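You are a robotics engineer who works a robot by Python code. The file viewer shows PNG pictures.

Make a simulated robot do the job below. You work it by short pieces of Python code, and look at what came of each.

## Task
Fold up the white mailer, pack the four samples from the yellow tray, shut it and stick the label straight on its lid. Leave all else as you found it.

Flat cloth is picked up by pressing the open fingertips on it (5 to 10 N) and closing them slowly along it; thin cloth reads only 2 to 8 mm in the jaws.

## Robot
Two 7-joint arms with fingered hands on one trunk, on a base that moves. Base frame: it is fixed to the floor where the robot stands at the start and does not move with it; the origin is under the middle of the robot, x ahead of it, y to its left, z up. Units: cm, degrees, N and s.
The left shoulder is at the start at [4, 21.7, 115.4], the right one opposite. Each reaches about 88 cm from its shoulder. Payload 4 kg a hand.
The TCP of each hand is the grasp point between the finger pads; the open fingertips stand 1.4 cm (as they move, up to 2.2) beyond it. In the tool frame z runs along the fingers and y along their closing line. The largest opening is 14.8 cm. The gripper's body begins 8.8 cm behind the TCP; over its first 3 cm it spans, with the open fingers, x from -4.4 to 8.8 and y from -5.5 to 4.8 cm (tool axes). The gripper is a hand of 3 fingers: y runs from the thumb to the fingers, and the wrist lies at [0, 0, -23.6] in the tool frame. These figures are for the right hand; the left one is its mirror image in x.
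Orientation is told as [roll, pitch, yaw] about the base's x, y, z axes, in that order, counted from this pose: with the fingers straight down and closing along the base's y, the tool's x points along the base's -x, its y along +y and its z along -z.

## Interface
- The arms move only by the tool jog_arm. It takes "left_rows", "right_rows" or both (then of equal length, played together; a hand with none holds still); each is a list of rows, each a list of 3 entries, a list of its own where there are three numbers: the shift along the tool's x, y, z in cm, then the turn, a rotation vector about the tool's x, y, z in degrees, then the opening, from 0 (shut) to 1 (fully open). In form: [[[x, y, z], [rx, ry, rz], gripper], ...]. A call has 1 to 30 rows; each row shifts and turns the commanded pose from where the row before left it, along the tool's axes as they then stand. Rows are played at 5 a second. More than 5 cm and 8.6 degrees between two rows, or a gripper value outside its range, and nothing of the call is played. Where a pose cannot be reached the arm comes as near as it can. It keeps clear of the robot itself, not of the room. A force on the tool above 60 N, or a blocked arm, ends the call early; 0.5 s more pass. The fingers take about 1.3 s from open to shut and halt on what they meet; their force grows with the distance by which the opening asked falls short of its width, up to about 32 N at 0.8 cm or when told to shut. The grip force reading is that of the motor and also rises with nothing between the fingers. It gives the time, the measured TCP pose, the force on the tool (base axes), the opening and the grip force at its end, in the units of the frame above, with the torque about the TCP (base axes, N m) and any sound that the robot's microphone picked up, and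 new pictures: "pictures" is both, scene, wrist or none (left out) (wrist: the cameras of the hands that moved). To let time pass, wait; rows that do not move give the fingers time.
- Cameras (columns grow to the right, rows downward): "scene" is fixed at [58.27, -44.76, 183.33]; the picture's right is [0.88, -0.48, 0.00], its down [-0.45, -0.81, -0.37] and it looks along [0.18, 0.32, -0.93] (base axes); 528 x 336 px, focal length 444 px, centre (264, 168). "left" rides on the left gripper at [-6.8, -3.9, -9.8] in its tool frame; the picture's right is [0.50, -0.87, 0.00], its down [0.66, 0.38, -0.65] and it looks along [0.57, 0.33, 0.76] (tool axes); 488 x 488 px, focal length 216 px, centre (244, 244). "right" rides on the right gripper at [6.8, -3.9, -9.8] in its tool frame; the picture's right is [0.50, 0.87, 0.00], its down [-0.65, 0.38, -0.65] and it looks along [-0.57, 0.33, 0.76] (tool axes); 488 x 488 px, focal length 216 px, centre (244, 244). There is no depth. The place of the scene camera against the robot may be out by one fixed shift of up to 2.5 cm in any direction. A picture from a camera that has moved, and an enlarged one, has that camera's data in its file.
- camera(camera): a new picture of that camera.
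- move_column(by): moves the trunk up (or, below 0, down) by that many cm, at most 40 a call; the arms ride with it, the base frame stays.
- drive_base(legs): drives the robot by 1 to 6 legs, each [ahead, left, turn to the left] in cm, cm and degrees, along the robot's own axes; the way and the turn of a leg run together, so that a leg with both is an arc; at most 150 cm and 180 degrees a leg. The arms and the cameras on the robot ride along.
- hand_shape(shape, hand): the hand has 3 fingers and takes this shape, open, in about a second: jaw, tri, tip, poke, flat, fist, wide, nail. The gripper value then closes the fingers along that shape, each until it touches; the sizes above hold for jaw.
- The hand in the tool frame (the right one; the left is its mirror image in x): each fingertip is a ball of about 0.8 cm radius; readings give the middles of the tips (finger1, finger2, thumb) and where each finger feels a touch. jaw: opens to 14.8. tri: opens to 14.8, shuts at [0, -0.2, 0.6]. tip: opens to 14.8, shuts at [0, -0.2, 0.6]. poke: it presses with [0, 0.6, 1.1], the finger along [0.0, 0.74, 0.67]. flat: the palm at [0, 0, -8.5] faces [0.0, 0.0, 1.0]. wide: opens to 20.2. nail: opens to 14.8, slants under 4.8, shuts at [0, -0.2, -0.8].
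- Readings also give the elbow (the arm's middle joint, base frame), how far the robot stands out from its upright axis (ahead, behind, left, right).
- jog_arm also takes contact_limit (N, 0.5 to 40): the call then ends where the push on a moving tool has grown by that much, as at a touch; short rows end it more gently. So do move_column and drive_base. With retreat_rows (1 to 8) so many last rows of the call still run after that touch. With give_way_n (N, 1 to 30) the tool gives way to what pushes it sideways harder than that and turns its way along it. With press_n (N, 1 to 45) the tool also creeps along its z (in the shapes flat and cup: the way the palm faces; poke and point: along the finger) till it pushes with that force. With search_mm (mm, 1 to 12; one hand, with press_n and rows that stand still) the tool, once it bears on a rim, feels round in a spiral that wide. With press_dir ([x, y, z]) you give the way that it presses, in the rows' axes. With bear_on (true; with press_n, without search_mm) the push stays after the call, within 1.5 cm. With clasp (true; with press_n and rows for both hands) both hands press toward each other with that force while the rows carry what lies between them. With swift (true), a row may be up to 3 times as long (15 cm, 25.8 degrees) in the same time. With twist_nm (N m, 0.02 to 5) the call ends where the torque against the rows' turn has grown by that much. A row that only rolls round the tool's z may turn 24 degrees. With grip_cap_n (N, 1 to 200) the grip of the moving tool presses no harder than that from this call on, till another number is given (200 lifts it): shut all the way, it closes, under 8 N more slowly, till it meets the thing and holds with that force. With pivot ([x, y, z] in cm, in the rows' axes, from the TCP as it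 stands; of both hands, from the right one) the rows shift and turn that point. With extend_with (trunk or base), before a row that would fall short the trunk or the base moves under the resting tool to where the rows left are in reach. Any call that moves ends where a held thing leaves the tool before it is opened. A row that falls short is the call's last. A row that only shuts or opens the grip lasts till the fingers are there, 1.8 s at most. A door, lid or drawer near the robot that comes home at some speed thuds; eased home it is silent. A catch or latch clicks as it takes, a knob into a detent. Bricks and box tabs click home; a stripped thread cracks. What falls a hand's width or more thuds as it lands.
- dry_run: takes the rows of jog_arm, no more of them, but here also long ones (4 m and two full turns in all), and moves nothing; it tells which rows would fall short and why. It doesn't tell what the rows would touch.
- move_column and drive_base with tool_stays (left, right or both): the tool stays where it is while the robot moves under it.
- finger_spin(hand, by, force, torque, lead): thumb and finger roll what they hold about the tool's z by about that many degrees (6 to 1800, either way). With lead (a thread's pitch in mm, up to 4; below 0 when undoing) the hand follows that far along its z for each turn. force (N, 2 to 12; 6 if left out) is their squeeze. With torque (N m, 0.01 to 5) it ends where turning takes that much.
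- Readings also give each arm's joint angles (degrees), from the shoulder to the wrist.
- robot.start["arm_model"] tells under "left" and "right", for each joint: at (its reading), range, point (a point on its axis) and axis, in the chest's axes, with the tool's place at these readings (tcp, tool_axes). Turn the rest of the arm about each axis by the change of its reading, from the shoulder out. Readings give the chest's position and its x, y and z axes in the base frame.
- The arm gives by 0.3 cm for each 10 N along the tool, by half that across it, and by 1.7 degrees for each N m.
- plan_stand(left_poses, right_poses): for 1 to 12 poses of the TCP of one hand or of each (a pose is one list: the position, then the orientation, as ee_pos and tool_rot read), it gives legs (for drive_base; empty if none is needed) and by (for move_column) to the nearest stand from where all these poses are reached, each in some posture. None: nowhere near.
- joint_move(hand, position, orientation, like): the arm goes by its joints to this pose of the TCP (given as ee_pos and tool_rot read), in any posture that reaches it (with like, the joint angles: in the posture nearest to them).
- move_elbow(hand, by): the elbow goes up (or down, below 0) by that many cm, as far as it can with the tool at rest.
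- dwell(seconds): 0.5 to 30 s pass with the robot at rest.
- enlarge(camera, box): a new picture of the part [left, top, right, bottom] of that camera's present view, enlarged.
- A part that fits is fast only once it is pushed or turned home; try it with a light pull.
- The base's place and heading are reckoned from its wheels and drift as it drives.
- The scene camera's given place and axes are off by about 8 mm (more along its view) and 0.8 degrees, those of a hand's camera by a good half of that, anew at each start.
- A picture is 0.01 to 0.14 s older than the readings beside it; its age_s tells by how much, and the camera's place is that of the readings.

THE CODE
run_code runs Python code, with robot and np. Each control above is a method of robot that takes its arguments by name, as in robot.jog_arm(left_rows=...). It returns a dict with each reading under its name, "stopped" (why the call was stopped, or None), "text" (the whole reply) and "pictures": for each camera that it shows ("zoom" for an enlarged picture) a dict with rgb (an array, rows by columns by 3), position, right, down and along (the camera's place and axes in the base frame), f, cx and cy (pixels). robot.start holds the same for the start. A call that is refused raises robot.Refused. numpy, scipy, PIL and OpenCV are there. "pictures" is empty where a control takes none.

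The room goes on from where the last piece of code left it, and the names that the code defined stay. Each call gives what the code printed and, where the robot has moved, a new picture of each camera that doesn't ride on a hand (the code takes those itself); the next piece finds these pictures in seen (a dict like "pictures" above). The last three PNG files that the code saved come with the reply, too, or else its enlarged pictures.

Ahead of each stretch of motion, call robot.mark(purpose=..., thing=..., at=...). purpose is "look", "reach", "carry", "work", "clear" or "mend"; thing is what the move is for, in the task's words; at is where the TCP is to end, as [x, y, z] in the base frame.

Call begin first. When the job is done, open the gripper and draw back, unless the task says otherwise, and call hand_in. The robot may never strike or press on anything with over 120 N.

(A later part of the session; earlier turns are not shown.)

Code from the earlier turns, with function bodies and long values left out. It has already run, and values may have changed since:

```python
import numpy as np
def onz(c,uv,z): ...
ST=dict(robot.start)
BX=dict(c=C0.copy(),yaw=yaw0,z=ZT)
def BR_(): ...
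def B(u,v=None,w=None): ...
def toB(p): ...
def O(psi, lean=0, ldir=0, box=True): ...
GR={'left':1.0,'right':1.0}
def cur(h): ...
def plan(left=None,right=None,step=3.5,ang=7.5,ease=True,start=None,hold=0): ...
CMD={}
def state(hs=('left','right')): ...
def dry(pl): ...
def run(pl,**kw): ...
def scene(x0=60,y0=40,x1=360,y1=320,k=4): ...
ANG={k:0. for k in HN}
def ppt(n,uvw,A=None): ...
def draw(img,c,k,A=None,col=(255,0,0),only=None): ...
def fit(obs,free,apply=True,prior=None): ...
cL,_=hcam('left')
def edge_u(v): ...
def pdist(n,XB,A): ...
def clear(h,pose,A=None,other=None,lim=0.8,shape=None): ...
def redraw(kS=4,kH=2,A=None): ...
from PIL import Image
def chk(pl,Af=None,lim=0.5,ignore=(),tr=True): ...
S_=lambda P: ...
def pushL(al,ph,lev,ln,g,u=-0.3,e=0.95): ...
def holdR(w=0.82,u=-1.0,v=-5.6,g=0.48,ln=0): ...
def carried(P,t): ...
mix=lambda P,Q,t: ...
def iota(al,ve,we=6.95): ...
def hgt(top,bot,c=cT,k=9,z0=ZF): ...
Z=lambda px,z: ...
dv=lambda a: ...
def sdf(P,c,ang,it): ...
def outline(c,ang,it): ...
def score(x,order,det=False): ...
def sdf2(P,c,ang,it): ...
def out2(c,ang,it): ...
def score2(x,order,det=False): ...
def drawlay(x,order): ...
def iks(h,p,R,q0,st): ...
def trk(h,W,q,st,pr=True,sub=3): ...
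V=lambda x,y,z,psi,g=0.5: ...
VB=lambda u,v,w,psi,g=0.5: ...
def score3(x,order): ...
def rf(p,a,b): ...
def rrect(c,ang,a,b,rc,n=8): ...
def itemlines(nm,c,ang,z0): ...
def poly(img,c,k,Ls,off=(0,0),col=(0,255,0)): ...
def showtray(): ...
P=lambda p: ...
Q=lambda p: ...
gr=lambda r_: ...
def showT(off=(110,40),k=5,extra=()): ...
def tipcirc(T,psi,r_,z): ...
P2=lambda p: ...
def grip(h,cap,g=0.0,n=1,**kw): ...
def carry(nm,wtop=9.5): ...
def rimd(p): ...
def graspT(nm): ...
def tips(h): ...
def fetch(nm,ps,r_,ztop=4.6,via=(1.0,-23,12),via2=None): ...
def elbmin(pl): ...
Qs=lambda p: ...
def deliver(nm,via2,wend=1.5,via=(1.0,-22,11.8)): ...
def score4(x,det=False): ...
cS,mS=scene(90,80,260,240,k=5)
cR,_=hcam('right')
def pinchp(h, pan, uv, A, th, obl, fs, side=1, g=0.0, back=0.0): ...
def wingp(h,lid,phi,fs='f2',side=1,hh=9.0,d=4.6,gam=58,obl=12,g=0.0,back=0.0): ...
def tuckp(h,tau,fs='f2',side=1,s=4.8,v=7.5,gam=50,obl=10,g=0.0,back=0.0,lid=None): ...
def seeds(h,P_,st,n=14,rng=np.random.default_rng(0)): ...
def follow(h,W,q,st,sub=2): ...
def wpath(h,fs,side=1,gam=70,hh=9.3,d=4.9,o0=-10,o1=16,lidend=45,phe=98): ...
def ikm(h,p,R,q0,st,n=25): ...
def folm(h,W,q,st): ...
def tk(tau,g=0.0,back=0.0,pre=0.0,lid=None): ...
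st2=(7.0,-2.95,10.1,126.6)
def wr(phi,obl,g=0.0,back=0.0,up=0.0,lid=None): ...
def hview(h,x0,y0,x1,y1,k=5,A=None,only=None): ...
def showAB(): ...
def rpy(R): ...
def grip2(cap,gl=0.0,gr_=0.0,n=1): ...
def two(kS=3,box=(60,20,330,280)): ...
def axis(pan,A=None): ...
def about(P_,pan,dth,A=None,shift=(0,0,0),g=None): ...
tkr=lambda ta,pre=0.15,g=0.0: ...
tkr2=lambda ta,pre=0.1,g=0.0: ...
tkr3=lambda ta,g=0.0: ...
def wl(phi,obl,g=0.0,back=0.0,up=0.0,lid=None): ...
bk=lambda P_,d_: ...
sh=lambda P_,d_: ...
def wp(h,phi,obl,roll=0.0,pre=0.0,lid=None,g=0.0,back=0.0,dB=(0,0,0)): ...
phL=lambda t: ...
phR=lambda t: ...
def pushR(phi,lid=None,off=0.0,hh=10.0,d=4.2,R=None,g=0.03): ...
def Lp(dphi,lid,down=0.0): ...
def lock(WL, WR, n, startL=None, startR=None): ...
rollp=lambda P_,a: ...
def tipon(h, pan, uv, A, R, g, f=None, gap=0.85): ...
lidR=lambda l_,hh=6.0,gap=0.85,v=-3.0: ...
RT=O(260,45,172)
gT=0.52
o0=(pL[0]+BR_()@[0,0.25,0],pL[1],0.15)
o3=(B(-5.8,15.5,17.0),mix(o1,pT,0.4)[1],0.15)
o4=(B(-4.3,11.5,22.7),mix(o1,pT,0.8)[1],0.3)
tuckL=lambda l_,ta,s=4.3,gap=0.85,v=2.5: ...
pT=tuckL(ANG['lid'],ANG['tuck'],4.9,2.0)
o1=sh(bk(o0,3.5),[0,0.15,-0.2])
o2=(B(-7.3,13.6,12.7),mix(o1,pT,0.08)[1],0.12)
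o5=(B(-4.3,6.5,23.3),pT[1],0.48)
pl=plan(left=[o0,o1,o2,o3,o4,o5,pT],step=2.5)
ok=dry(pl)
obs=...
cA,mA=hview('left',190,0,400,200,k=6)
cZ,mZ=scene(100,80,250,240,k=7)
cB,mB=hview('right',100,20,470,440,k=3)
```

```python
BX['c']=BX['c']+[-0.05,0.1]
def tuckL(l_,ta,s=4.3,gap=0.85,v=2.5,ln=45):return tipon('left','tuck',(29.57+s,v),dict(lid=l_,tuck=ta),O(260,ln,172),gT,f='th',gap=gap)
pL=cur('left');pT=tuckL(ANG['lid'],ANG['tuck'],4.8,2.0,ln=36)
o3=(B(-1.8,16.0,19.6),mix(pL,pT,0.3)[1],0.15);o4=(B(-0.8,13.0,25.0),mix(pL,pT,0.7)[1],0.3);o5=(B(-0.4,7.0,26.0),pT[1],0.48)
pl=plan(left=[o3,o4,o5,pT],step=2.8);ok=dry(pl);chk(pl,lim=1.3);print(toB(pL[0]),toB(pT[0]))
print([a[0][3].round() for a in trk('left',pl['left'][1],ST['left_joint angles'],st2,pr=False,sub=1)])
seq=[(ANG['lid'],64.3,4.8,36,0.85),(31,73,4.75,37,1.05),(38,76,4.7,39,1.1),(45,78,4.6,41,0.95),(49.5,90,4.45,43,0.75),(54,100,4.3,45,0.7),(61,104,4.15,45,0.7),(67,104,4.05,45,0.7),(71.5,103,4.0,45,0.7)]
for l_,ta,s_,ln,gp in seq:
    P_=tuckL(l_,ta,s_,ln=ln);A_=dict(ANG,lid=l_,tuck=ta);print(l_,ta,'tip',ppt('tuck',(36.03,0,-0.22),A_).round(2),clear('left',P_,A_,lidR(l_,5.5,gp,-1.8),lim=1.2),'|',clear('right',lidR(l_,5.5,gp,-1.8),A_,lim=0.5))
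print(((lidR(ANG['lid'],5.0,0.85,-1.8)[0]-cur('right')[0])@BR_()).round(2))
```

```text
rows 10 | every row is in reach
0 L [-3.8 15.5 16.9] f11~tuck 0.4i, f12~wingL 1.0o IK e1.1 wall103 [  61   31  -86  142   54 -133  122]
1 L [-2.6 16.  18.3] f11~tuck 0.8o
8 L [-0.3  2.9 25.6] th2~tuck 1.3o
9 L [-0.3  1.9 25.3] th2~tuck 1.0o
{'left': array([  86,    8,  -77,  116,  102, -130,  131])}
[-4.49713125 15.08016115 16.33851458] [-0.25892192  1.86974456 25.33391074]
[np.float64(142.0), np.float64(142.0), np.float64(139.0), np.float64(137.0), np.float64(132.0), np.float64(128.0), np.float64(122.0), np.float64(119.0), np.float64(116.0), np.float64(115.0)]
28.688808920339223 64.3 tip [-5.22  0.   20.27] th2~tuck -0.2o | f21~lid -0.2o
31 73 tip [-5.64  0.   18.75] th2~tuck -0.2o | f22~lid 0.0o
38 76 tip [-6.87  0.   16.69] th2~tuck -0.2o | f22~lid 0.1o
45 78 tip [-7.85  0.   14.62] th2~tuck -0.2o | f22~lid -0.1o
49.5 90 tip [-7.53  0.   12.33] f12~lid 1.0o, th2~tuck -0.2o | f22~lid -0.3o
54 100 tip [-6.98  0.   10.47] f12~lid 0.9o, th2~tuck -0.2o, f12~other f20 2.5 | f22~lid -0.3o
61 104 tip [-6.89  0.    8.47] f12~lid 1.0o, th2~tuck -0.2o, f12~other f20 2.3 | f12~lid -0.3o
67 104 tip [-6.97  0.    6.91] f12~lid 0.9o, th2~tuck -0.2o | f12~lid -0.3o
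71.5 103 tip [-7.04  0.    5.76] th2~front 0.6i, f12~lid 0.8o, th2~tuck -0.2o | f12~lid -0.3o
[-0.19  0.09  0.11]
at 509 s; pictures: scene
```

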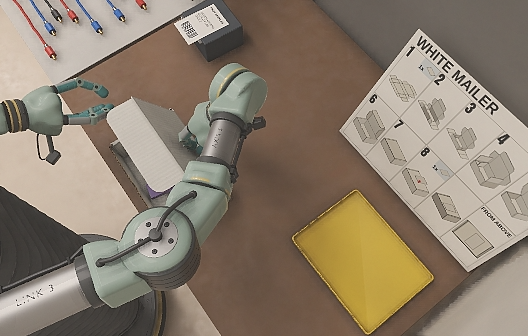

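```python
import inspect
two()
state()
for n in ['o3','o4','o5','pT']:
    P=globals()[n]; print(n,np.round(toB(P[0]),2),np.round(rpy(P[1]),1),P[2])
print(cur('left'))
```

```text
left tcpB [-4.5  15.08 16.34] rot [59.8, 9.8, -94.1] F [ 0.1 -0.2 -0.9] gap 2.16 gf 0.0 
   tipsB [[-3.9, 13.27, 16.52], [-3.22, 16.39, 17.2], [-4.9, 15.5, 14.43]] tool [[-1.62, 0.86, 0.55], [1.64, 1.03, 0.59], [0.01, -1.91, 0.57]] 
   q [58.2, 30.8, -87.6, 144.4, 49.9, -135.2, 122.7] elbow [31.58, 39.72, 109.45]
right tcpB [ 7.26 -2.05 12.38] rot [5.9, -23.1, 130.3] F [0.4 1.4 0.7] gap 0.44 gf 0.1 
   tipsB [[7.18, -2.9, 11.61], [6.27, -1.5, 12.22], [7.97, -1.23, 11.77]] tool [[0.91, 0.49, 0.5], [-0.87, 0.45, 0.59], [-0.01, -1.11, 0.56]] 
   q [86.3, 19.7, -94.9, 57.1, -98.8, 104.3, -29.0] elbow [50.96, -26.85, 124.32]
o3 [-1.8 16.  19.6] [ 52.7   7.2 -94.3] 0.15
o4 [-0.8 13.  25. ] [ 43.    3.7 -94.1] 0.3
o5 [-0.4  7.  26. ] [ 36.    1.2 -93.5] 0.48
pT [-0.26  1.87 25.33] [ 36.    1.2 -93.5] 0.52
(array([ 50.76,  12.93, 102.65]), array([[ 0.07045415,  0.49121478,  0.86818446],
       [ 0.98288603, -0.18269594,  0.02360622],
       [ 0.1702095 ,  0.85166322, -0.49567983]]), 0.52)
at 509 s; pictures: s.png, h.png
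```

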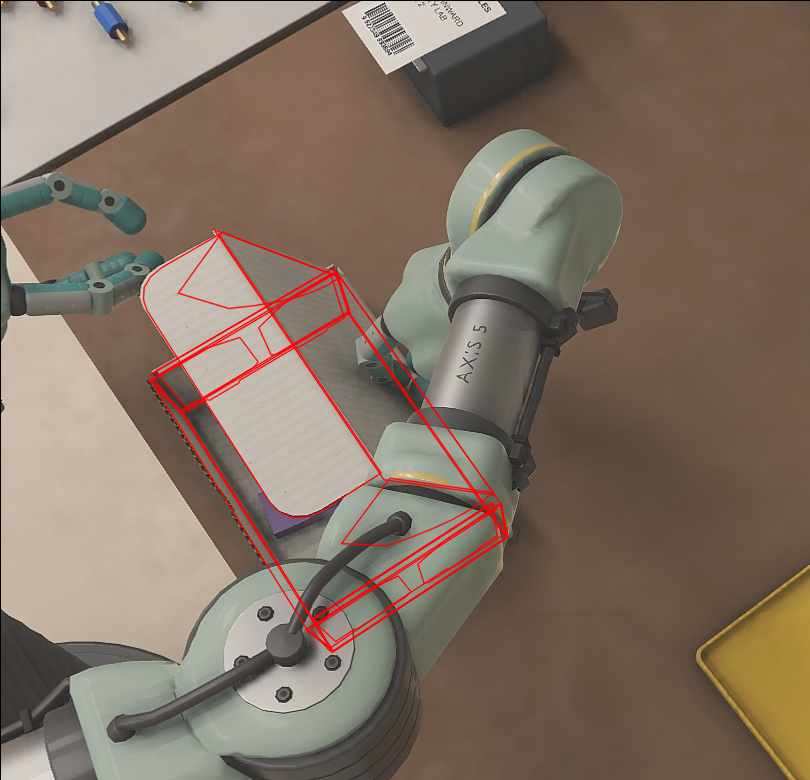

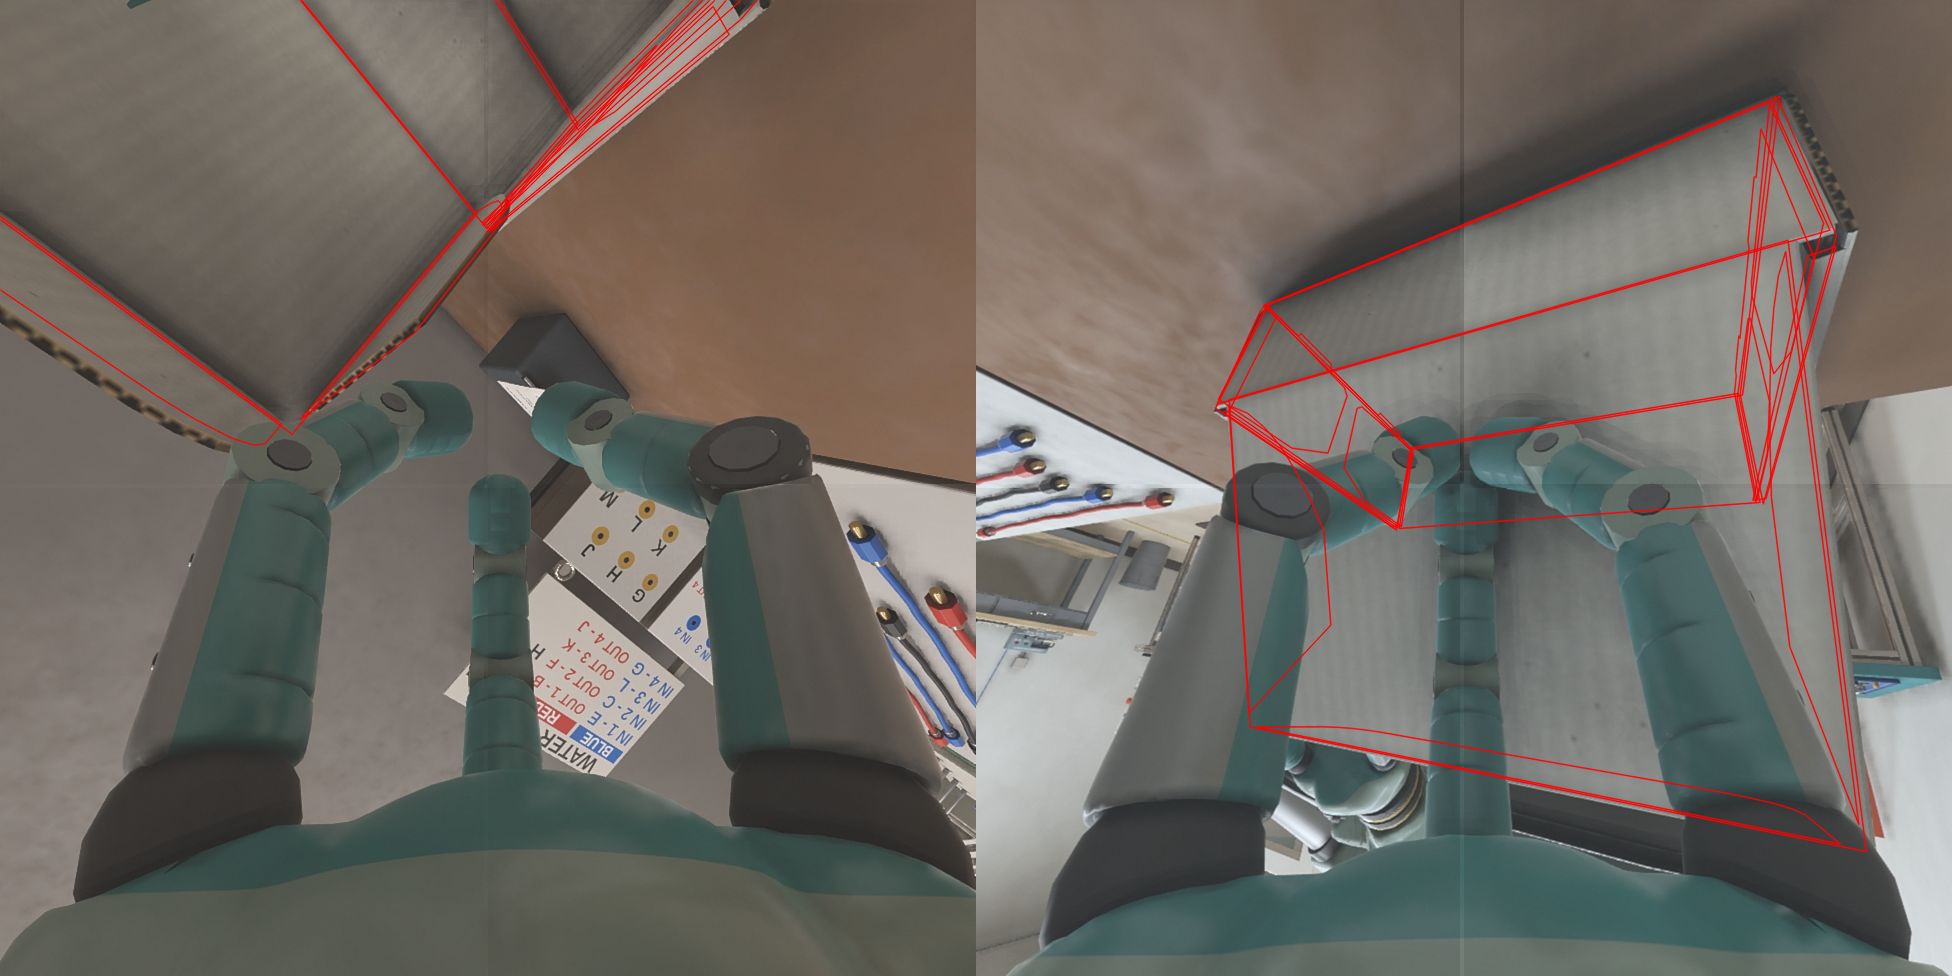

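```python
print(GR, {h:(toB(CMD[h][0]).round(2),CMD[h][2]) for h in CMD}, st2)
print(seq)
```

```text
{'left': 0.52, 'right': 0.03} {'right': (array([ 7.3 , -2.43, 12.6 ]), 0.03), 'left': (array([-2.53,  1.67, 22.29]), 0.52)} (7.0, -2.95, 10.1, 126.6)
[(np.float64(28.688808920339223), 64.3, 4.8, 36, 0.85), (31, 73, 4.75, 37, 1.05), (38, 76, 4.7, 39, 1.1), (45, 78, 4.6, 41, 0.95), (49.5, 90, 4.45, 43, 0.75), (54, 100, 4.3, 45, 0.7), (61, 104, 4.15, 45, 0.7), (67, 104, 4.05, 45, 0.7), (71.5, 103, 4.0, 45, 0.7)]
at 509 s; pictures: none, as the robot has not moved
```

```python
GR['left']=0.15
c0=cur('left')
o2=(B(-3.2,16.4,17.2),c0[1]@np.eye(3),0.15)
o2=mix(o2,(o2[0],o3[1],0.15),0.35)
o3b=(B(-1.4,16.4,20.2),o3[1],0.15)
pl=plan(left=[o2,o3b,o4,o5,pT],step=2.8)
chk(pl,None,1.0)
W=pl['left'][1]
for P,(q,e,pts,m) in zip(W,folm('left',W,np.array(ST['left_joint angles'],float),st2)):
    print(toB(P[0]).round(1),round(P[2],2),q.round(0),round(e,2),m.min().round(0))
dry(pl)
```

```text
0 L [-3.8 16.  16.7]  IK e1.2 wall103 [  61   33  -86  142   52 -131  121]
9 L [-0.3  1.9 25.3] th2~tuck 1.0o
{'left': array([  86,    9,  -77,  116,  102, -129,  131])}
[-3.8 16.  16.7] 0.15 [  61.   33.  -87.  143.   51. -129.  120.] 0.0 1.0
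[-2.5 16.4 18.1] 0.15 [  65.   34.  -84.  142.   58. -127.  119.] 0.0 2.0
[-1.3 16.4 20.6] 0.16 [  70.   33.  -79.  139.   70. -126.  119.] 0.0 5.0
[-1.  15.1 23.2] 0.23 [  76.   30.  -77.  137.   83. -128.  122.] 0.0 7.0
[-0.8 13.1 25. ] 0.3 [  82.   27.  -76.  132.   93. -128.  125.] 0.0 12.0
[-0.6 10.7 25.6] 0.38 [  85.   23.  -77.  128.   97. -127.  126.] 0.0 16.0
[-0.4  7.8 26. ] 0.46 [  87.   18.  -77.  122.  101. -125.  127.] 0.0 22.0
[-0.3  5.1 25.9] 0.49 [  88.   14.  -78.  119.  101. -125.  128.] 0.0 25.0
[-0.3  2.9 25.6] 0.51 [  89.   11.  -80.  116.  100. -124.  129.] 0.0 28.0
[-0.3  1.9 25.3] 0.52 [  89.    9.  -81.  115.  100. -124.  129.] 0.0 29.0
rows 10 | every row is in reach
at 509 s; pictures: scene
```

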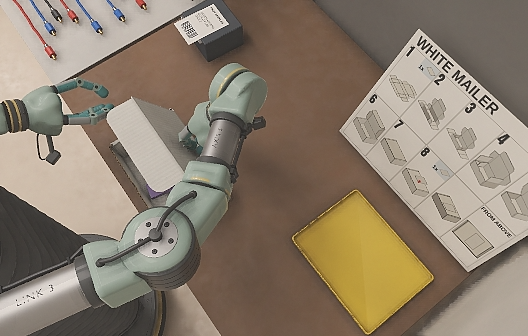

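```python
robot.mark(purpose='reach',thing='tuck flap of the white mailer lid',at=pT[0].round(1).tolist())
r=run(pl)
print([l for l in r['text'].split('\n') if 'reach' in l])
state();two()
```

```text
t 512.8 stopped None ['right_touch: [-, [-1.23, 1.25, 1.04], -]', "left joints allow a turn about the tool's z of: [310.0, -40.0]"]
   left err [0.12 0.11 0.06] 0.1
[]
left tcpB [-0.14  1.98 25.4 ] rot [36.0, 1.2, -93.4] F [-0.9  1.3 -0.5] gap 7.59 gf 0.0 
   tipsB [[1.24, -2.32, 26.18], [2.65, 5.53, 26.38], [-3.53, 2.58, 22.18]] tool [[-4.0, 2.18, 0.52], [3.98, 2.28, 0.54], [-0.04, -4.68, 0.58]] 
   q [88.3, 9.2, -80.1, 116.1, 100.0, -125.4, 130.5] elbow [41.96, 28.29, 126.43]
right tcpB [ 7.34 -2.22 12.42] rot [5.8, -23.3, 130.4] F [-0.2 -0.7  1.5] gap 0.43 gf 0.0 
   tipsB [[7.27, -3.06, 11.65], [6.35, -1.67, 12.27], [8.05, -1.4, 11.81]] tool [[0.91, 0.49, 0.5], [-0.87, 0.45, 0.59], [-0.01, -1.11, 0.56]] 
   q [86.0, 19.8, -94.9, 57.3, -98.9, 104.0, -28.9] elbow [50.88, -26.86, 124.48]
at 513 s; pictures: scene, s.png, h.png
```

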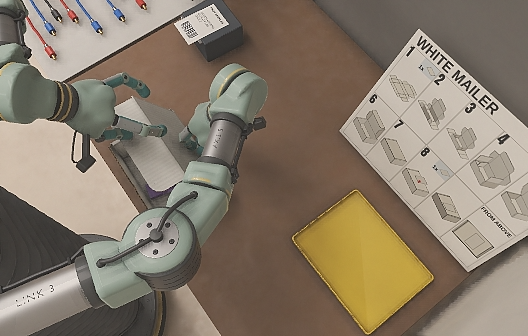

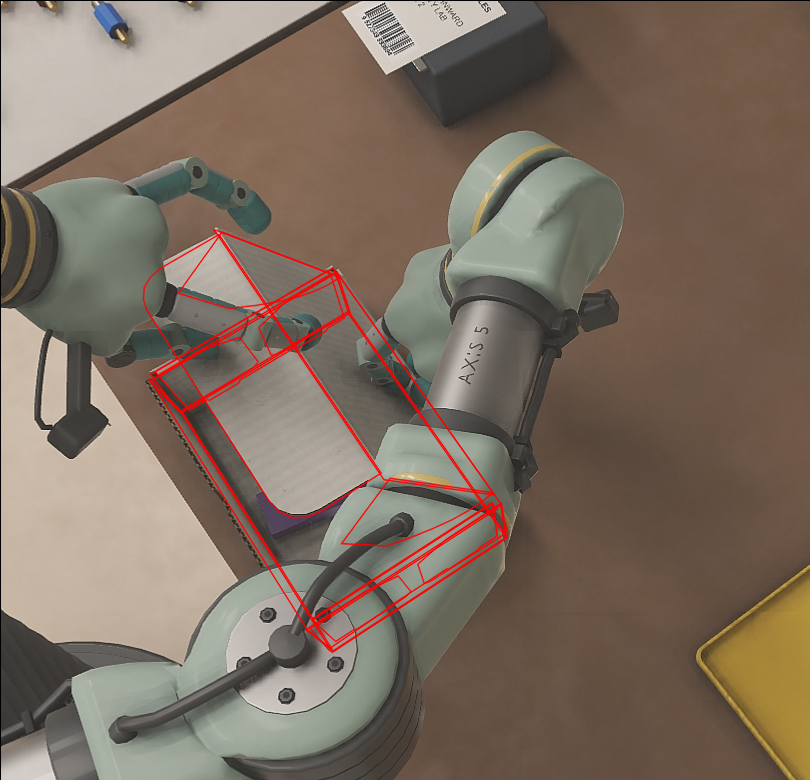

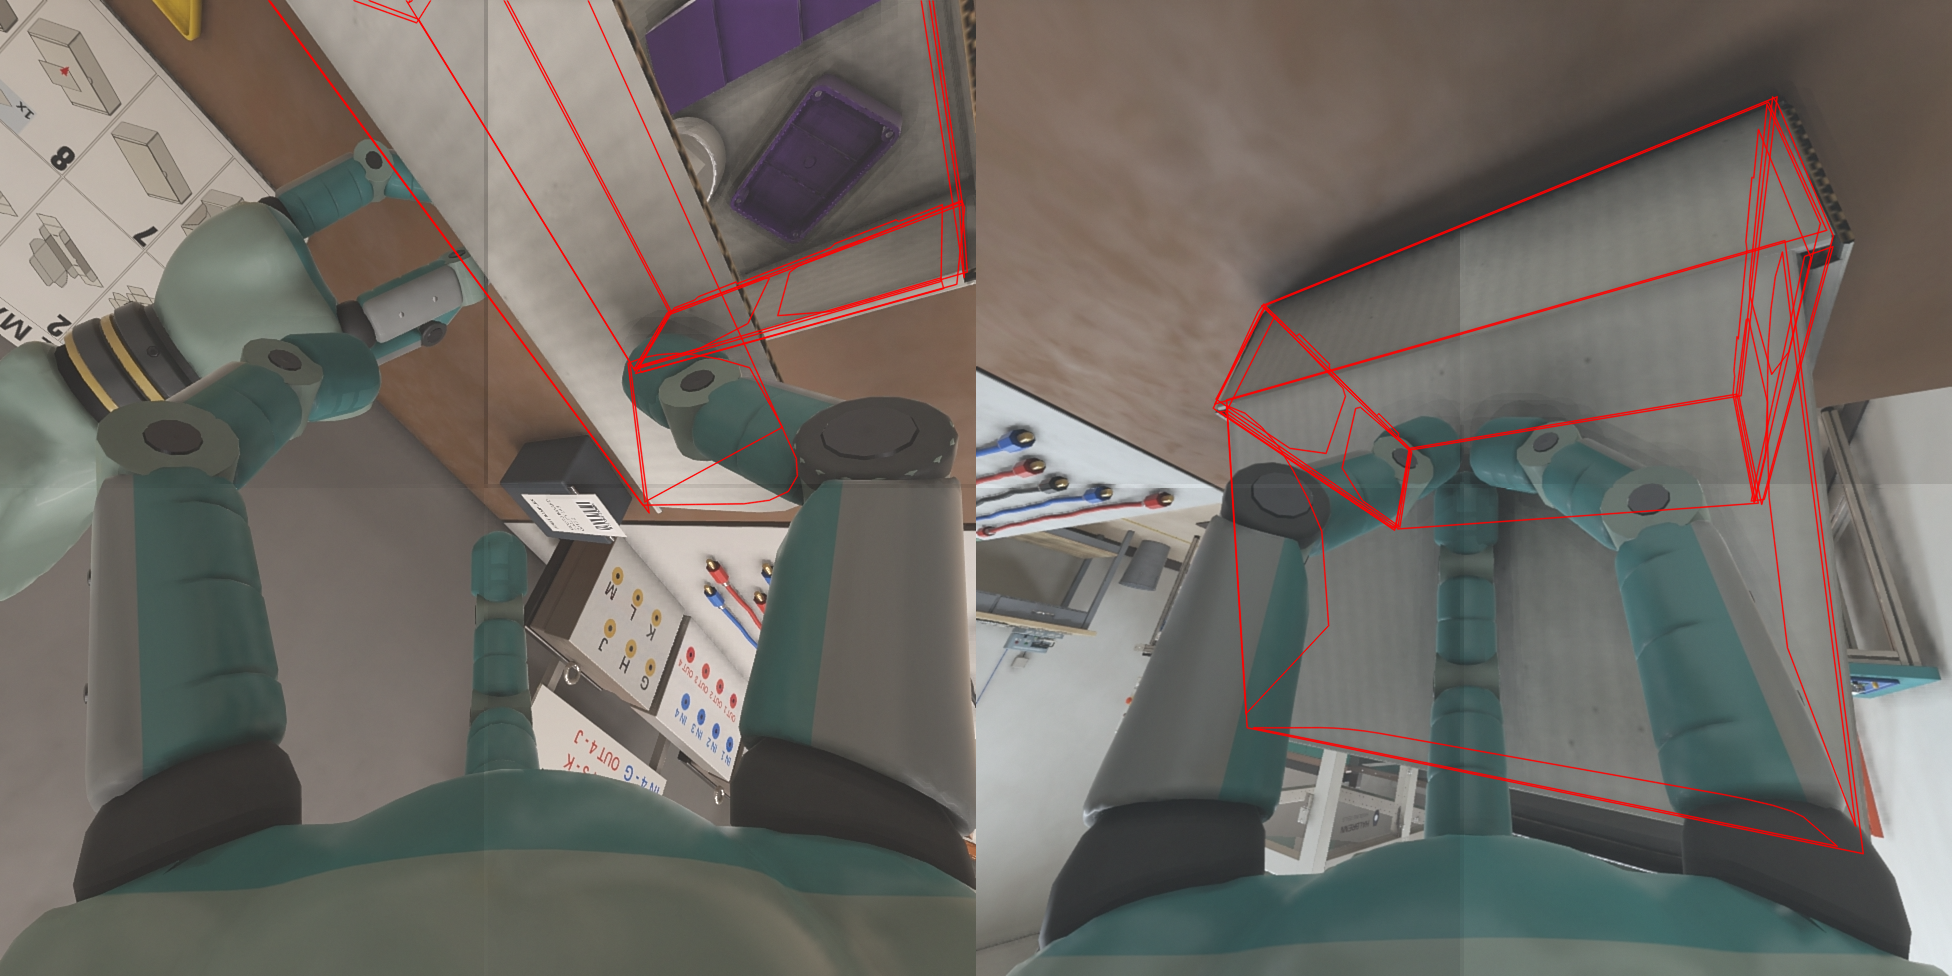

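```python
WL=[tuckL(l,ta,s,ln=ln) for l,ta,s,ln,gp in seq]
WR=[lidR(l,5.0 if i<2 else 5.5,gp,-1.8) for i,(l,ta,s,ln,gp) in enumerate(seq)]
WR[0]=cur('right')
for (l,ta,s,ln,gp),PL,PR in zip(seq,WL,WR):
    A=dict(lid=l,tuck=ta,wingL=89)
    tip=ppt('tuck',(36.03,0,0),dict(ANG,**A))
    th=toB(PL[0]+PL[1]@np.array([0,-4.68,0.58]))
    print(round(l),ta,'tip',tip.round(1),'thumb',th.round(1),'R',toB(PR[0]).round(1),'|',clear('left',PL,A,PR,lim=0.6),'|',clear('right',PR,A,PL,lim=0.5))
nn=[1,2,2,2,2,2,3,3,2]
pl=lock(WL,WR,nn)
dry(pl)
for h in pl:
    o=folm(h,pl[h][1],np.array(ST[h+'_joint angles'],float),st2)
    print(h,[ (round(e,2),int(m.min())) for q,e,pts,m in o],o[-1][0].round(0))
```

```text
29 64.3 tip [-5.2  0.  20. ] thumb [-3.6  2.5 21. ] R [ 7.3 -2.2 12.4] | th2~tuck -0.2o | f21~lid 0.0o
31 73 tip [-5.6  0.  18.5] thumb [-4.2  2.5 19.8] R [ 7.  -2.  12.5] | th2~tuck -0.2o | f22~lid 0.0o
38 76 tip [-6.8  0.  16.5] thumb [-5.6  2.5 18. ] R [ 6.1 -2.  12.7] | th2~tuck -0.2o | f22~lid 0.1o
45 78 tip [-7.7  0.  14.4] thumb [-6.7  2.5 16.1] R [ 5.3 -2.  12.3] | th2~tuck -0.2o | f22~lid -0.1o
50 90 tip [-7.4  0.  12.2] thumb [-6.8  2.5 14.2] R [ 4.7 -2.  11.9] | th2~tuck -0.2o | f22~lid -0.3o
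54 100 tip [-6.8  0.  10.4] thumb [-6.7  2.5 12.7] R [ 4.3 -2.  11.5] | th2~tuck -0.2o, f12~other f20 2.5 | f22~lid -0.3o, f20~other f12 2.5
61 104 tip [-6.7  0.   8.4] thumb [-6.9  2.5 10.8] R [ 3.8 -2.  11. ] | th2~tuck -0.2o, f12~other f20 2.3 | f12~lid -0.3o, f20~other f12 2.3
67 104 tip [-6.8  0.   6.9] thumb [-7.3  2.5  9.4] R [ 3.5 -2.  10.6] | th2~tuck -0.2o | f12~lid -0.3o
72 103 tip [-6.8  0.   5.7] thumb [-7.5  2.5  8.2] R [ 3.3 -2.  10.2] | th2~front 0.6i, th2~tuck -0.2o | f12~lid -0.3o
rows 19 | every row is in reach
left [(np.float64(0.0), 28), (np.float64(0.0), 27), (np.float64(0.0), 26), (np.float64(0.0), 24), (np.float64(0.0), 22), (np.float64(0.0), 20), (np.float64(0.0), 19), (np.float64(0.0), 18), (np.float64(0.0), 18), (np.float64(0.0), 18), (np.float64(0.0), 17), (np.float64(0.0), 17), (np.float64(0.0), 18), (np.float64(0.0), 18), (np.float64(0.0), 18), (np.float64(0.0), 18), (np.float64(0.0), 18), (np.float64(0.0), 18), (np.float64(0.0), 19)] [  72.    9.  -97.  125.   71. -127.  142.]
right [(np.float64(0.0), 42), (np.float64(0.0), 42), (np.float64(0.0), 42), (np.float64(0.0), 43), (np.float64(0.0), 44), (np.float64(0.0), 44), (np.float64(0.0), 45), (np.float64(0.0), 45), (np.float64(0.0), 46), (np.float64(0.0), 46), (np.float64(0.0), 46), (np.float64(0.0), 46), (np.float64(0.0), 46), (np.float64(0.0), 47), (np.float64(0.0), 47), (np.float64(0.0), 47), (np.float64(0.0), 47), (np.float64(0.0), 47), (np.float64(0.0), 47)] [  82.   25.  -92.   70. -101.   99.  -19.]
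at 513 s; pictures: scene
```

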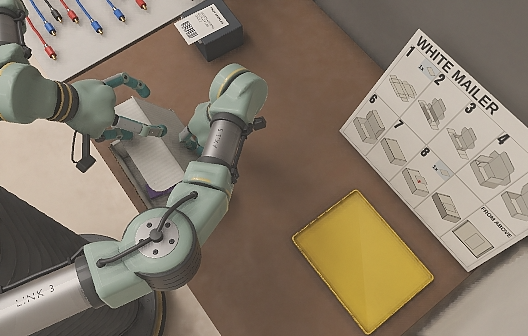

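```python
robot.mark(purpose='work',thing='shut the lid of the white mailer, tuck flap inside',at=WL[3][0].round(1).tolist())
pl=lock(WL[:4],WR[:4],[2,2,2,3])
r=run(pl)
ANG.update(lid=45,tuck=78,wingL=88)
state();two()
```

```text
t 515.3 stopped None ['left_touch: [-, -, [0.51, -5.03, 1.42]]', 'right_touch: [-, [-0.5, 0.63, 1.42], -]', "left joints allow a turn about the tool's z of: [310.0, -30.0]", "right joints allow a turn about the tool's z of: [200.0, -140.0]"]
   left err [-0.13 -0.1  -0.03] 0.4
   right err [ 0.28 -0.12  0.12] 0.1
left tcpB [-3.71  1.81 19.62] rot [40.6, 1.2, -93.4] F [-0.8 -0.   2.3] gap 7.73 gf 0.0 
   tipsB [[-2.41, -2.48, 20.56], [-1.01, 5.37, 20.78], [-6.81, 2.39, 16.14]] tool [[-4.0, 2.18, 0.52], [3.98, 2.28, 0.54], [-0.01, -4.66, 0.59]] 
   q [82.3, 8.6, -88.5, 125.6, 90.0, -129.6, 143.0] elbow [41.52, 27.85, 121.83]
right tcpB [ 5.56 -2.08 12.42] rot [5.8, -23.3, 130.4] F [1.2 0.4 1.5] gap 0.39 gf 0.1 
   tipsB [[5.48, -2.92, 11.65], [4.65, -1.51, 12.27], [6.27, -1.26, 11.81]] tool [[0.91, 0.49, 0.5], [-0.84, 0.38, 0.56], [-0.01, -1.11, 0.56]] 
   q [85.6, 22.5, -93.9, 64.8, -99.3, 102.0, -23.3] elbow [50.54, -28.43, 124.0]
at 515 s; pictures: scene, s.png, h.png
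```

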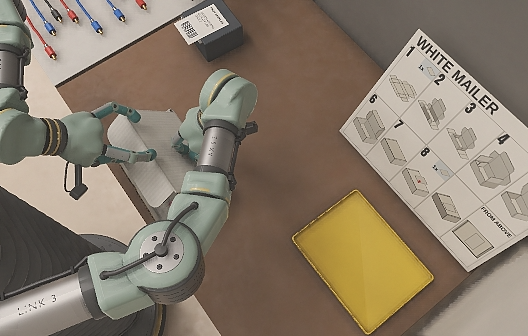

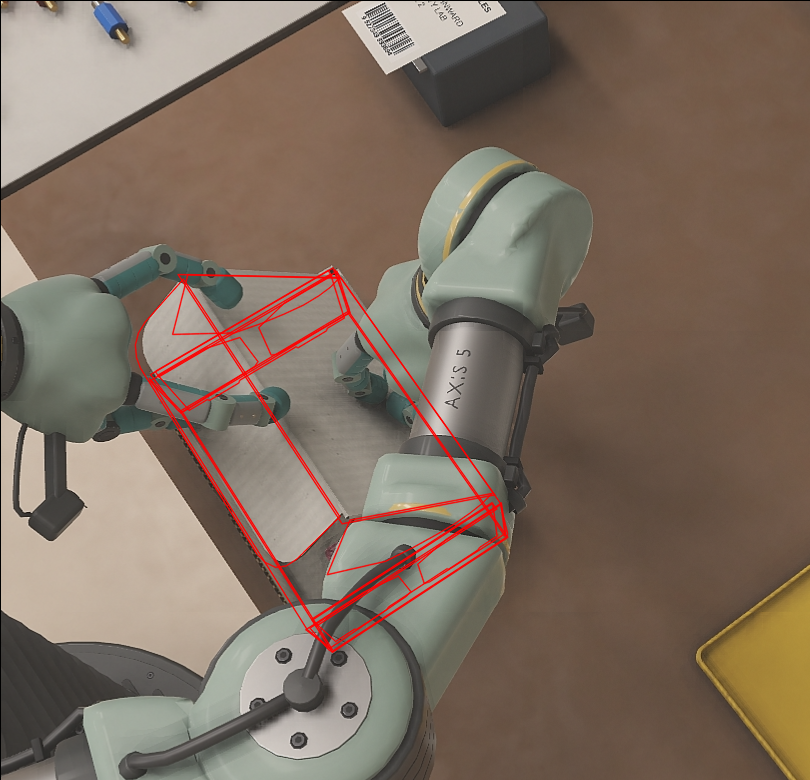

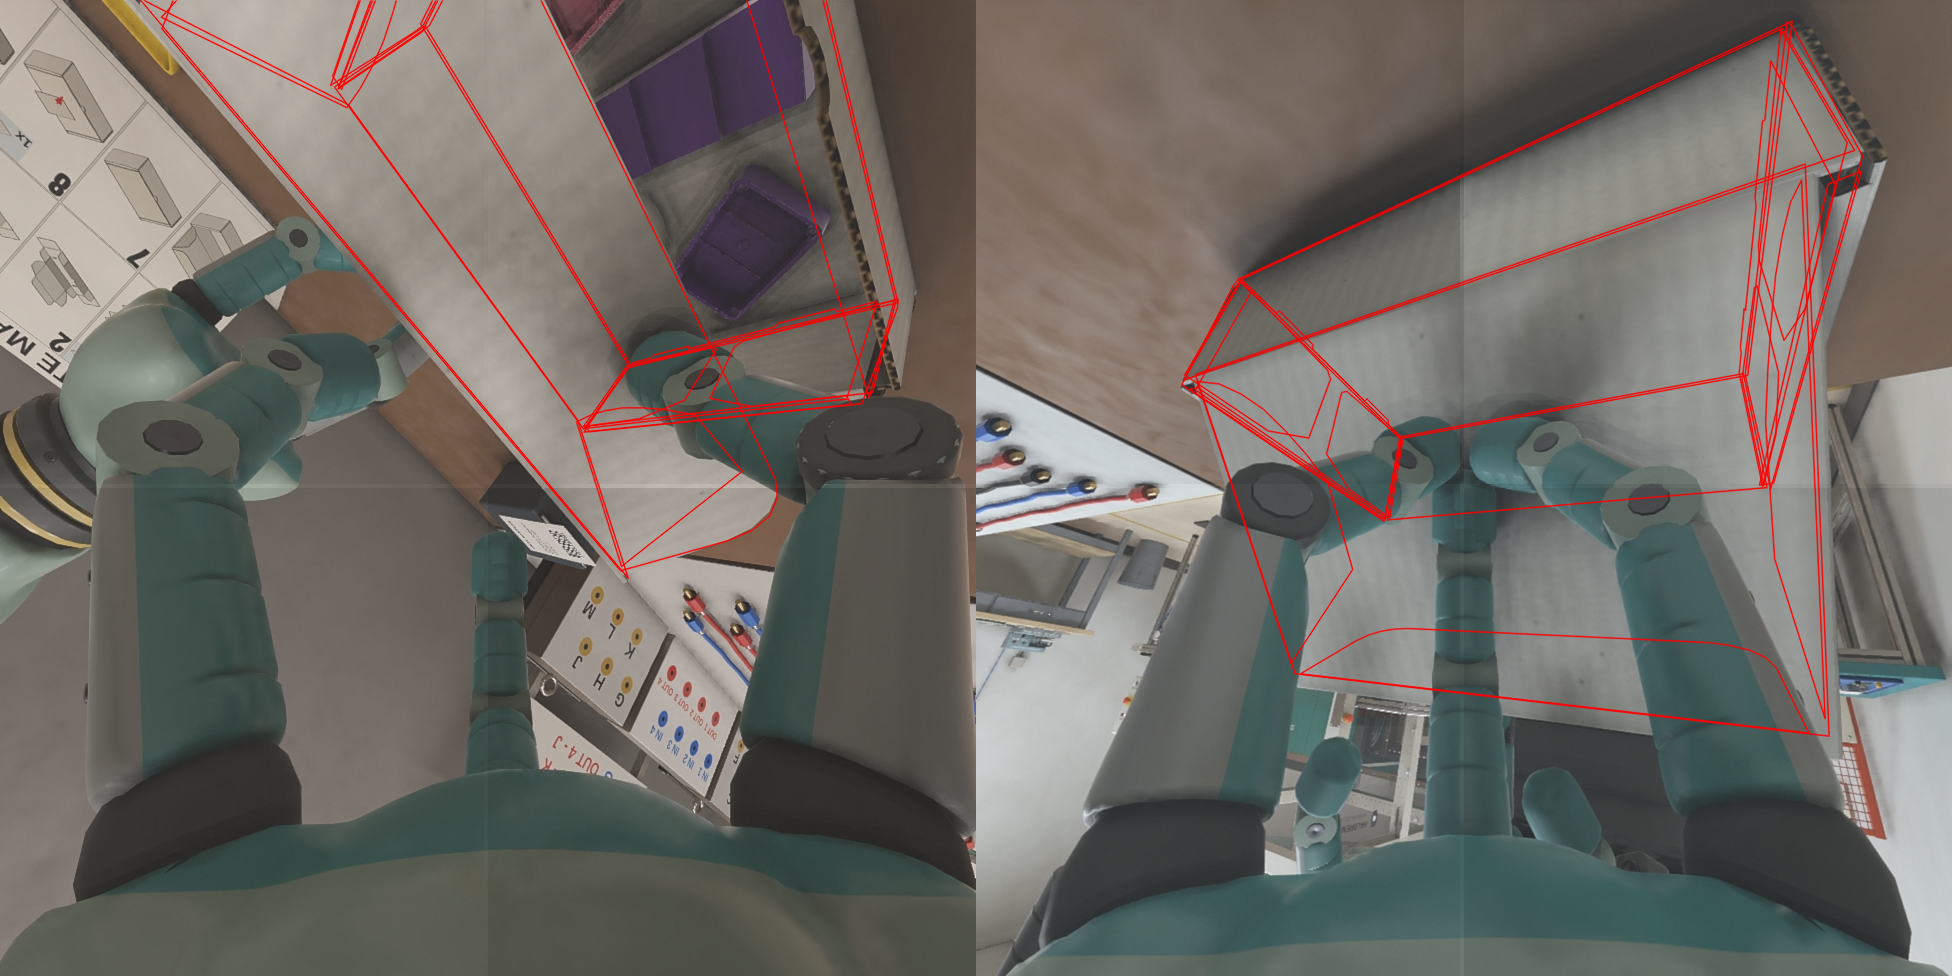

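```python
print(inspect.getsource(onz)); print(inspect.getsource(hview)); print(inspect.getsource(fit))
for px in [(893,387),(850,200),(826,110),(795,5)]:
    print(px,[toB(onz(cL,np.array(px)/2,BX['z']+w)).round(2) for w in (6.8,7.2)])
print('bottom',toB(onz(cL,np.array((917,293))/2,BX['z'])).round(2))
print(toB(cL['position']).round(1))
hview('left',330,0,488,230,5)
```

```text
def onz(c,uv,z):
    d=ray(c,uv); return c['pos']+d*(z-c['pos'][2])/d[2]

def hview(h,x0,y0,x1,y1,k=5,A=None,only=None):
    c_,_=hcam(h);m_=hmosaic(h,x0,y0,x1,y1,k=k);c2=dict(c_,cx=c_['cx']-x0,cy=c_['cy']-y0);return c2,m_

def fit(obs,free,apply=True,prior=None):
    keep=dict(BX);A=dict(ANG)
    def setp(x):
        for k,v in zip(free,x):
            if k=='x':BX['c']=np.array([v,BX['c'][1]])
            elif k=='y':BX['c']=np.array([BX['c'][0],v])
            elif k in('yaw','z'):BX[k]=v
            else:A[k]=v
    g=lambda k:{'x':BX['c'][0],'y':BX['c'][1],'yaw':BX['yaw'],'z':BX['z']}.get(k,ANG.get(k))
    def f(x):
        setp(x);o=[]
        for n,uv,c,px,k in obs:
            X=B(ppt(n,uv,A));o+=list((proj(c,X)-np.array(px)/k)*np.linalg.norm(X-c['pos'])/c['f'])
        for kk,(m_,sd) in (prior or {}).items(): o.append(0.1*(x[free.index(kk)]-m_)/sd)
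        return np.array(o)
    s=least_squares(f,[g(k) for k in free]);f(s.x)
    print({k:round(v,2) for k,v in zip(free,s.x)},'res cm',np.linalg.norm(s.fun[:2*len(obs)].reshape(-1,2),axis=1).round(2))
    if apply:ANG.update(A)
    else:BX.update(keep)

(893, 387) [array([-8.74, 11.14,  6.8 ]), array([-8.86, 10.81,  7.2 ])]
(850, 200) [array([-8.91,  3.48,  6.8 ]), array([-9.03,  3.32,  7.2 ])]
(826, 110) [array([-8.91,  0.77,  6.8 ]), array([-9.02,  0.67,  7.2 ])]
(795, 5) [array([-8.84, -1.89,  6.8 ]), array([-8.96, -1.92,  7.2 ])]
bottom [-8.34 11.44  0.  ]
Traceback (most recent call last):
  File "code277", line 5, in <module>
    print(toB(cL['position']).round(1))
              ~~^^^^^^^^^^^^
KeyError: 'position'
at 515 s; pictures: none, as the robot has not moved
```

```python
seq2=[(49.5,89,4.45,43,.75),(54,98,4.3,45,.7),(62,102,4.15,45,.7)]
WL=[tuckL(l,ta,s,ln=ln) for l,ta,s,ln,gp in seq2]
WR=[lidR(l,5.5,gp,-1.8) for (l,ta,s,ln,gp) in seq2]
robot.mark(purpose='work',thing='shut the lid of the white mailer, tuck flap inside',at=WL[-1][0].round(1).tolist())
pl=lock(WL,WR,[2,2,3],CMD['left'],CMD['right'])
r=run(pl)
ANG.update(lid=62,tuck=102,wingL=89)
state();two()
```

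```text
t 517.4 stopped None ['left_touch: [-, -, [0.11, -4.5, 1.15]]', 'right_touch: [[0.53, 0.79, 1.47], [-0.37, 0.89, 1.55], -]', "left joints allow a turn about the tool's z of: [340.0, -80.0]", "right joints allow a turn about the tool's z of: [220.0, -150.0]"]
   left err [-0.17  0.04  0.03] 0.4
   right err [ 0.47 -0.08  0.3 ] 0.4
left tcpB [-4.47  1.98 14.39] rot [44.7, 1.3, -93.1] F [-3.3 -0.6  0.7] gap 7.71 gf 0.1 
   tipsB [[-3.22, -2.3, 15.46], [-1.86, 5.56, 15.7], [-7.32, 2.52, 10.69]] tool [[-4.0, 2.18, 0.52], [3.98, 2.28, 0.54], [-0.01, -4.66, 0.59]] 
   q [73.9, 8.8, -93.9, 126.8, 77.0, -131.8, 144.6] elbow [40.71, 27.42, 116.43]
right tcpB [ 4.25 -2.04 11.25] rot [5.7, -23.0, 130.5] F [ 4.3 -0.3  5.4] gap 0.36 gf 0.1 
   tipsB [[4.18, -2.79, 10.37], [3.16, -1.66, 11.04], [4.96, -1.22, 10.64]] tool [[0.88, 0.43, 0.63], [-0.77, 0.63, 0.62], [-0.01, -1.11, 0.56]] 
   q [84.3, 24.3, -93.3, 69.6, -99.9, 99.8, -19.7] elbow [50.39, -29.8, 123.26]
at 517 s; pictures: scene, s.png, h.png
```

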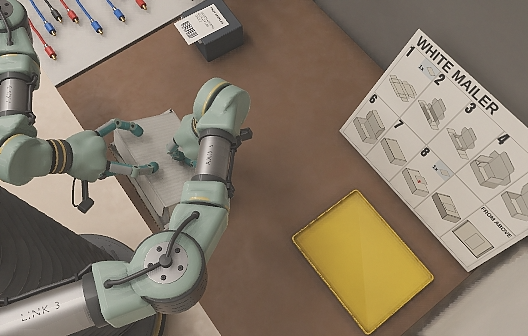

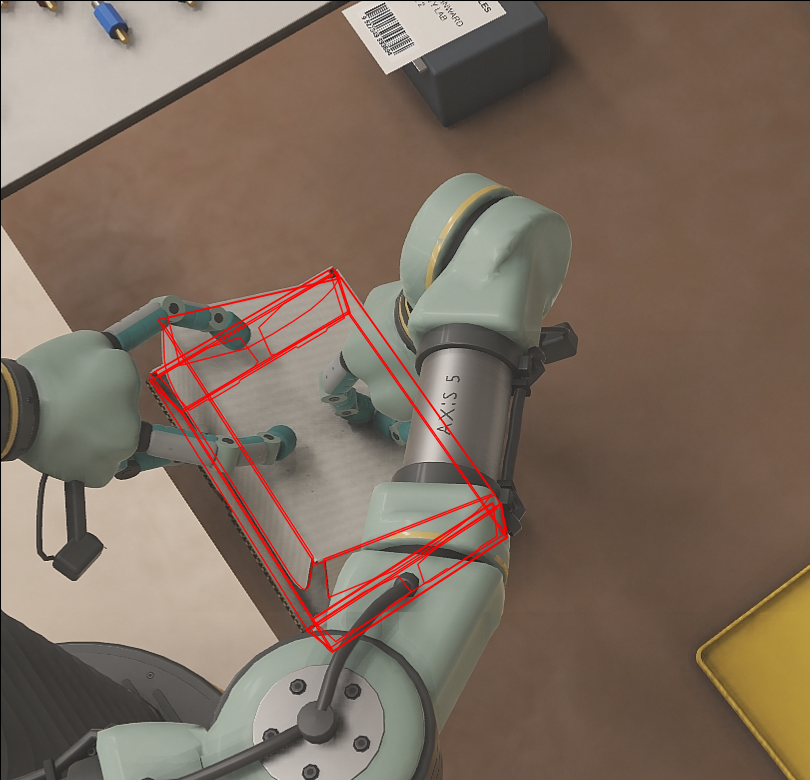

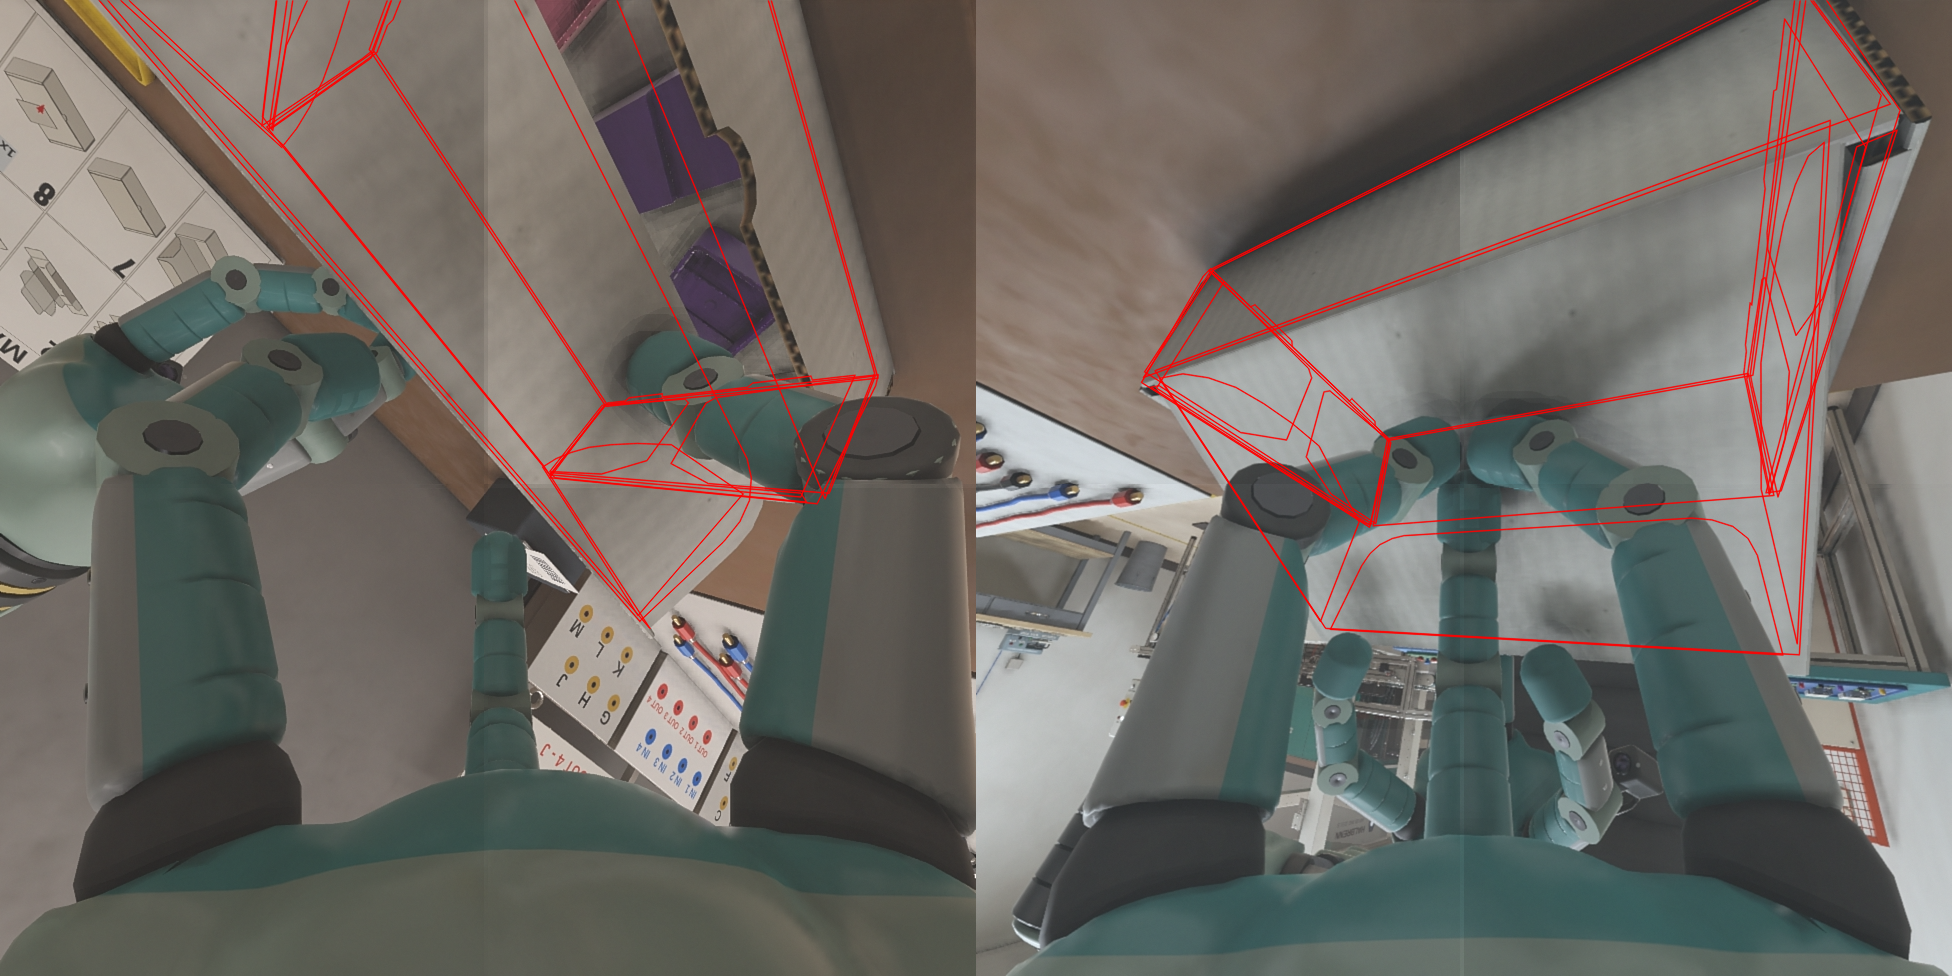

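```python
seq3=[(67.5,101.5,3.9,45,.55),(72.5,100,3.6,45,.45)]
WL=[tuckL(l,ta,s,ln=ln) for l,ta,s,ln,gp in seq3]
WR=[lidR(l,5.5,gp,-1.8) for (l,ta,s,ln,gp) in seq3]
for (l,ta,s,ln,gp),PL,PR in zip(seq3,WL,WR):
    A=dict(lid=l,tuck=ta,front=83)
    print(ppt('tuck',(36.03,0,0),dict(ANG,**A)).round(1),toB(PL[0]+PL[1]@np.array([0,-4.68,0.58])).round(2),toB(PR[0]).round(2),clear('left',PL,A,PR,lim=0.8))
robot.mark(purpose='work',thing='shut the lid of the white mailer, tuck flap inside',at=WL[-1][0].round(1).tolist())
pl=lock(WL,WR,[3,3],CMD['left'],CMD['right'])
r=run(pl)
ANG.update(lid=71.5,tuck=100,front=84)
state();two()
```

```text
[-7.   0.   6.8] [-7.42  2.51  9.44] [ 3.41 -1.95 10.4 ] th2~tuck -0.2o, f12~other f20 2.5
[-7.1  0.   5.5] [-7.64  2.51  8.44] [ 3.13 -1.95  9.9 ] th2~tuck -0.2o
t 519.3 stopped None ['left_touch: [-, -, [-0.02, -4.35, 1.05]]', 'right_touch: [[0.24, 0.84, 1.36], [-0.63, 0.89, 1.46], -]', "left joints allow a turn about the tool's z of: [300.0, -90.0]", "right joints allow a turn about the tool's z of: [190.0, -150.0]"]
   left err [-0.01 -0.09 -0.2 ] 0.4
   right err [ 0.21 -0.31  0.48] 0.4
left tcpB [-4.81  1.86 11.95] rot [44.7, 1.4, -93.1] F [-3.6  0.7 -0.8] gap 7.71 gf 0.1 
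   tipsB [[-3.56, -2.42, 13.01], [-2.2, 5.44, 13.27], [-7.65, 2.4, 8.25]] tool [[-4.0, 2.18, 0.52], [3.98, 2.28, 0.54], [-0.01, -4.66, 0.59]] 
   q [70.8, 9.0, -95.8, 126.1, 72.5, -130.8, 143.7] elbow [40.04, 27.66, 114.28]
right tcpB [ 3.34 -2.26 10.38] rot [5.7, -23.0, 130.5] F [ 4.9 -1.1  8.5] gap 0.41 gf 0.1 
   tipsB [[3.12, -2.95, 9.75], [2.21, -1.75, 10.22], [4.06, -1.45, 9.77]] tool [[0.65, 0.53, 0.46], [-0.92, 0.59, 0.62], [-0.01, -1.11, 0.56]] 
   q [83.3, 25.1, -93.1, 71.4, -100.2, 98.5, -18.2] elbow [49.87, -30.26, 122.29]
at 519 s; pictures: scene, s.png, h.png
```

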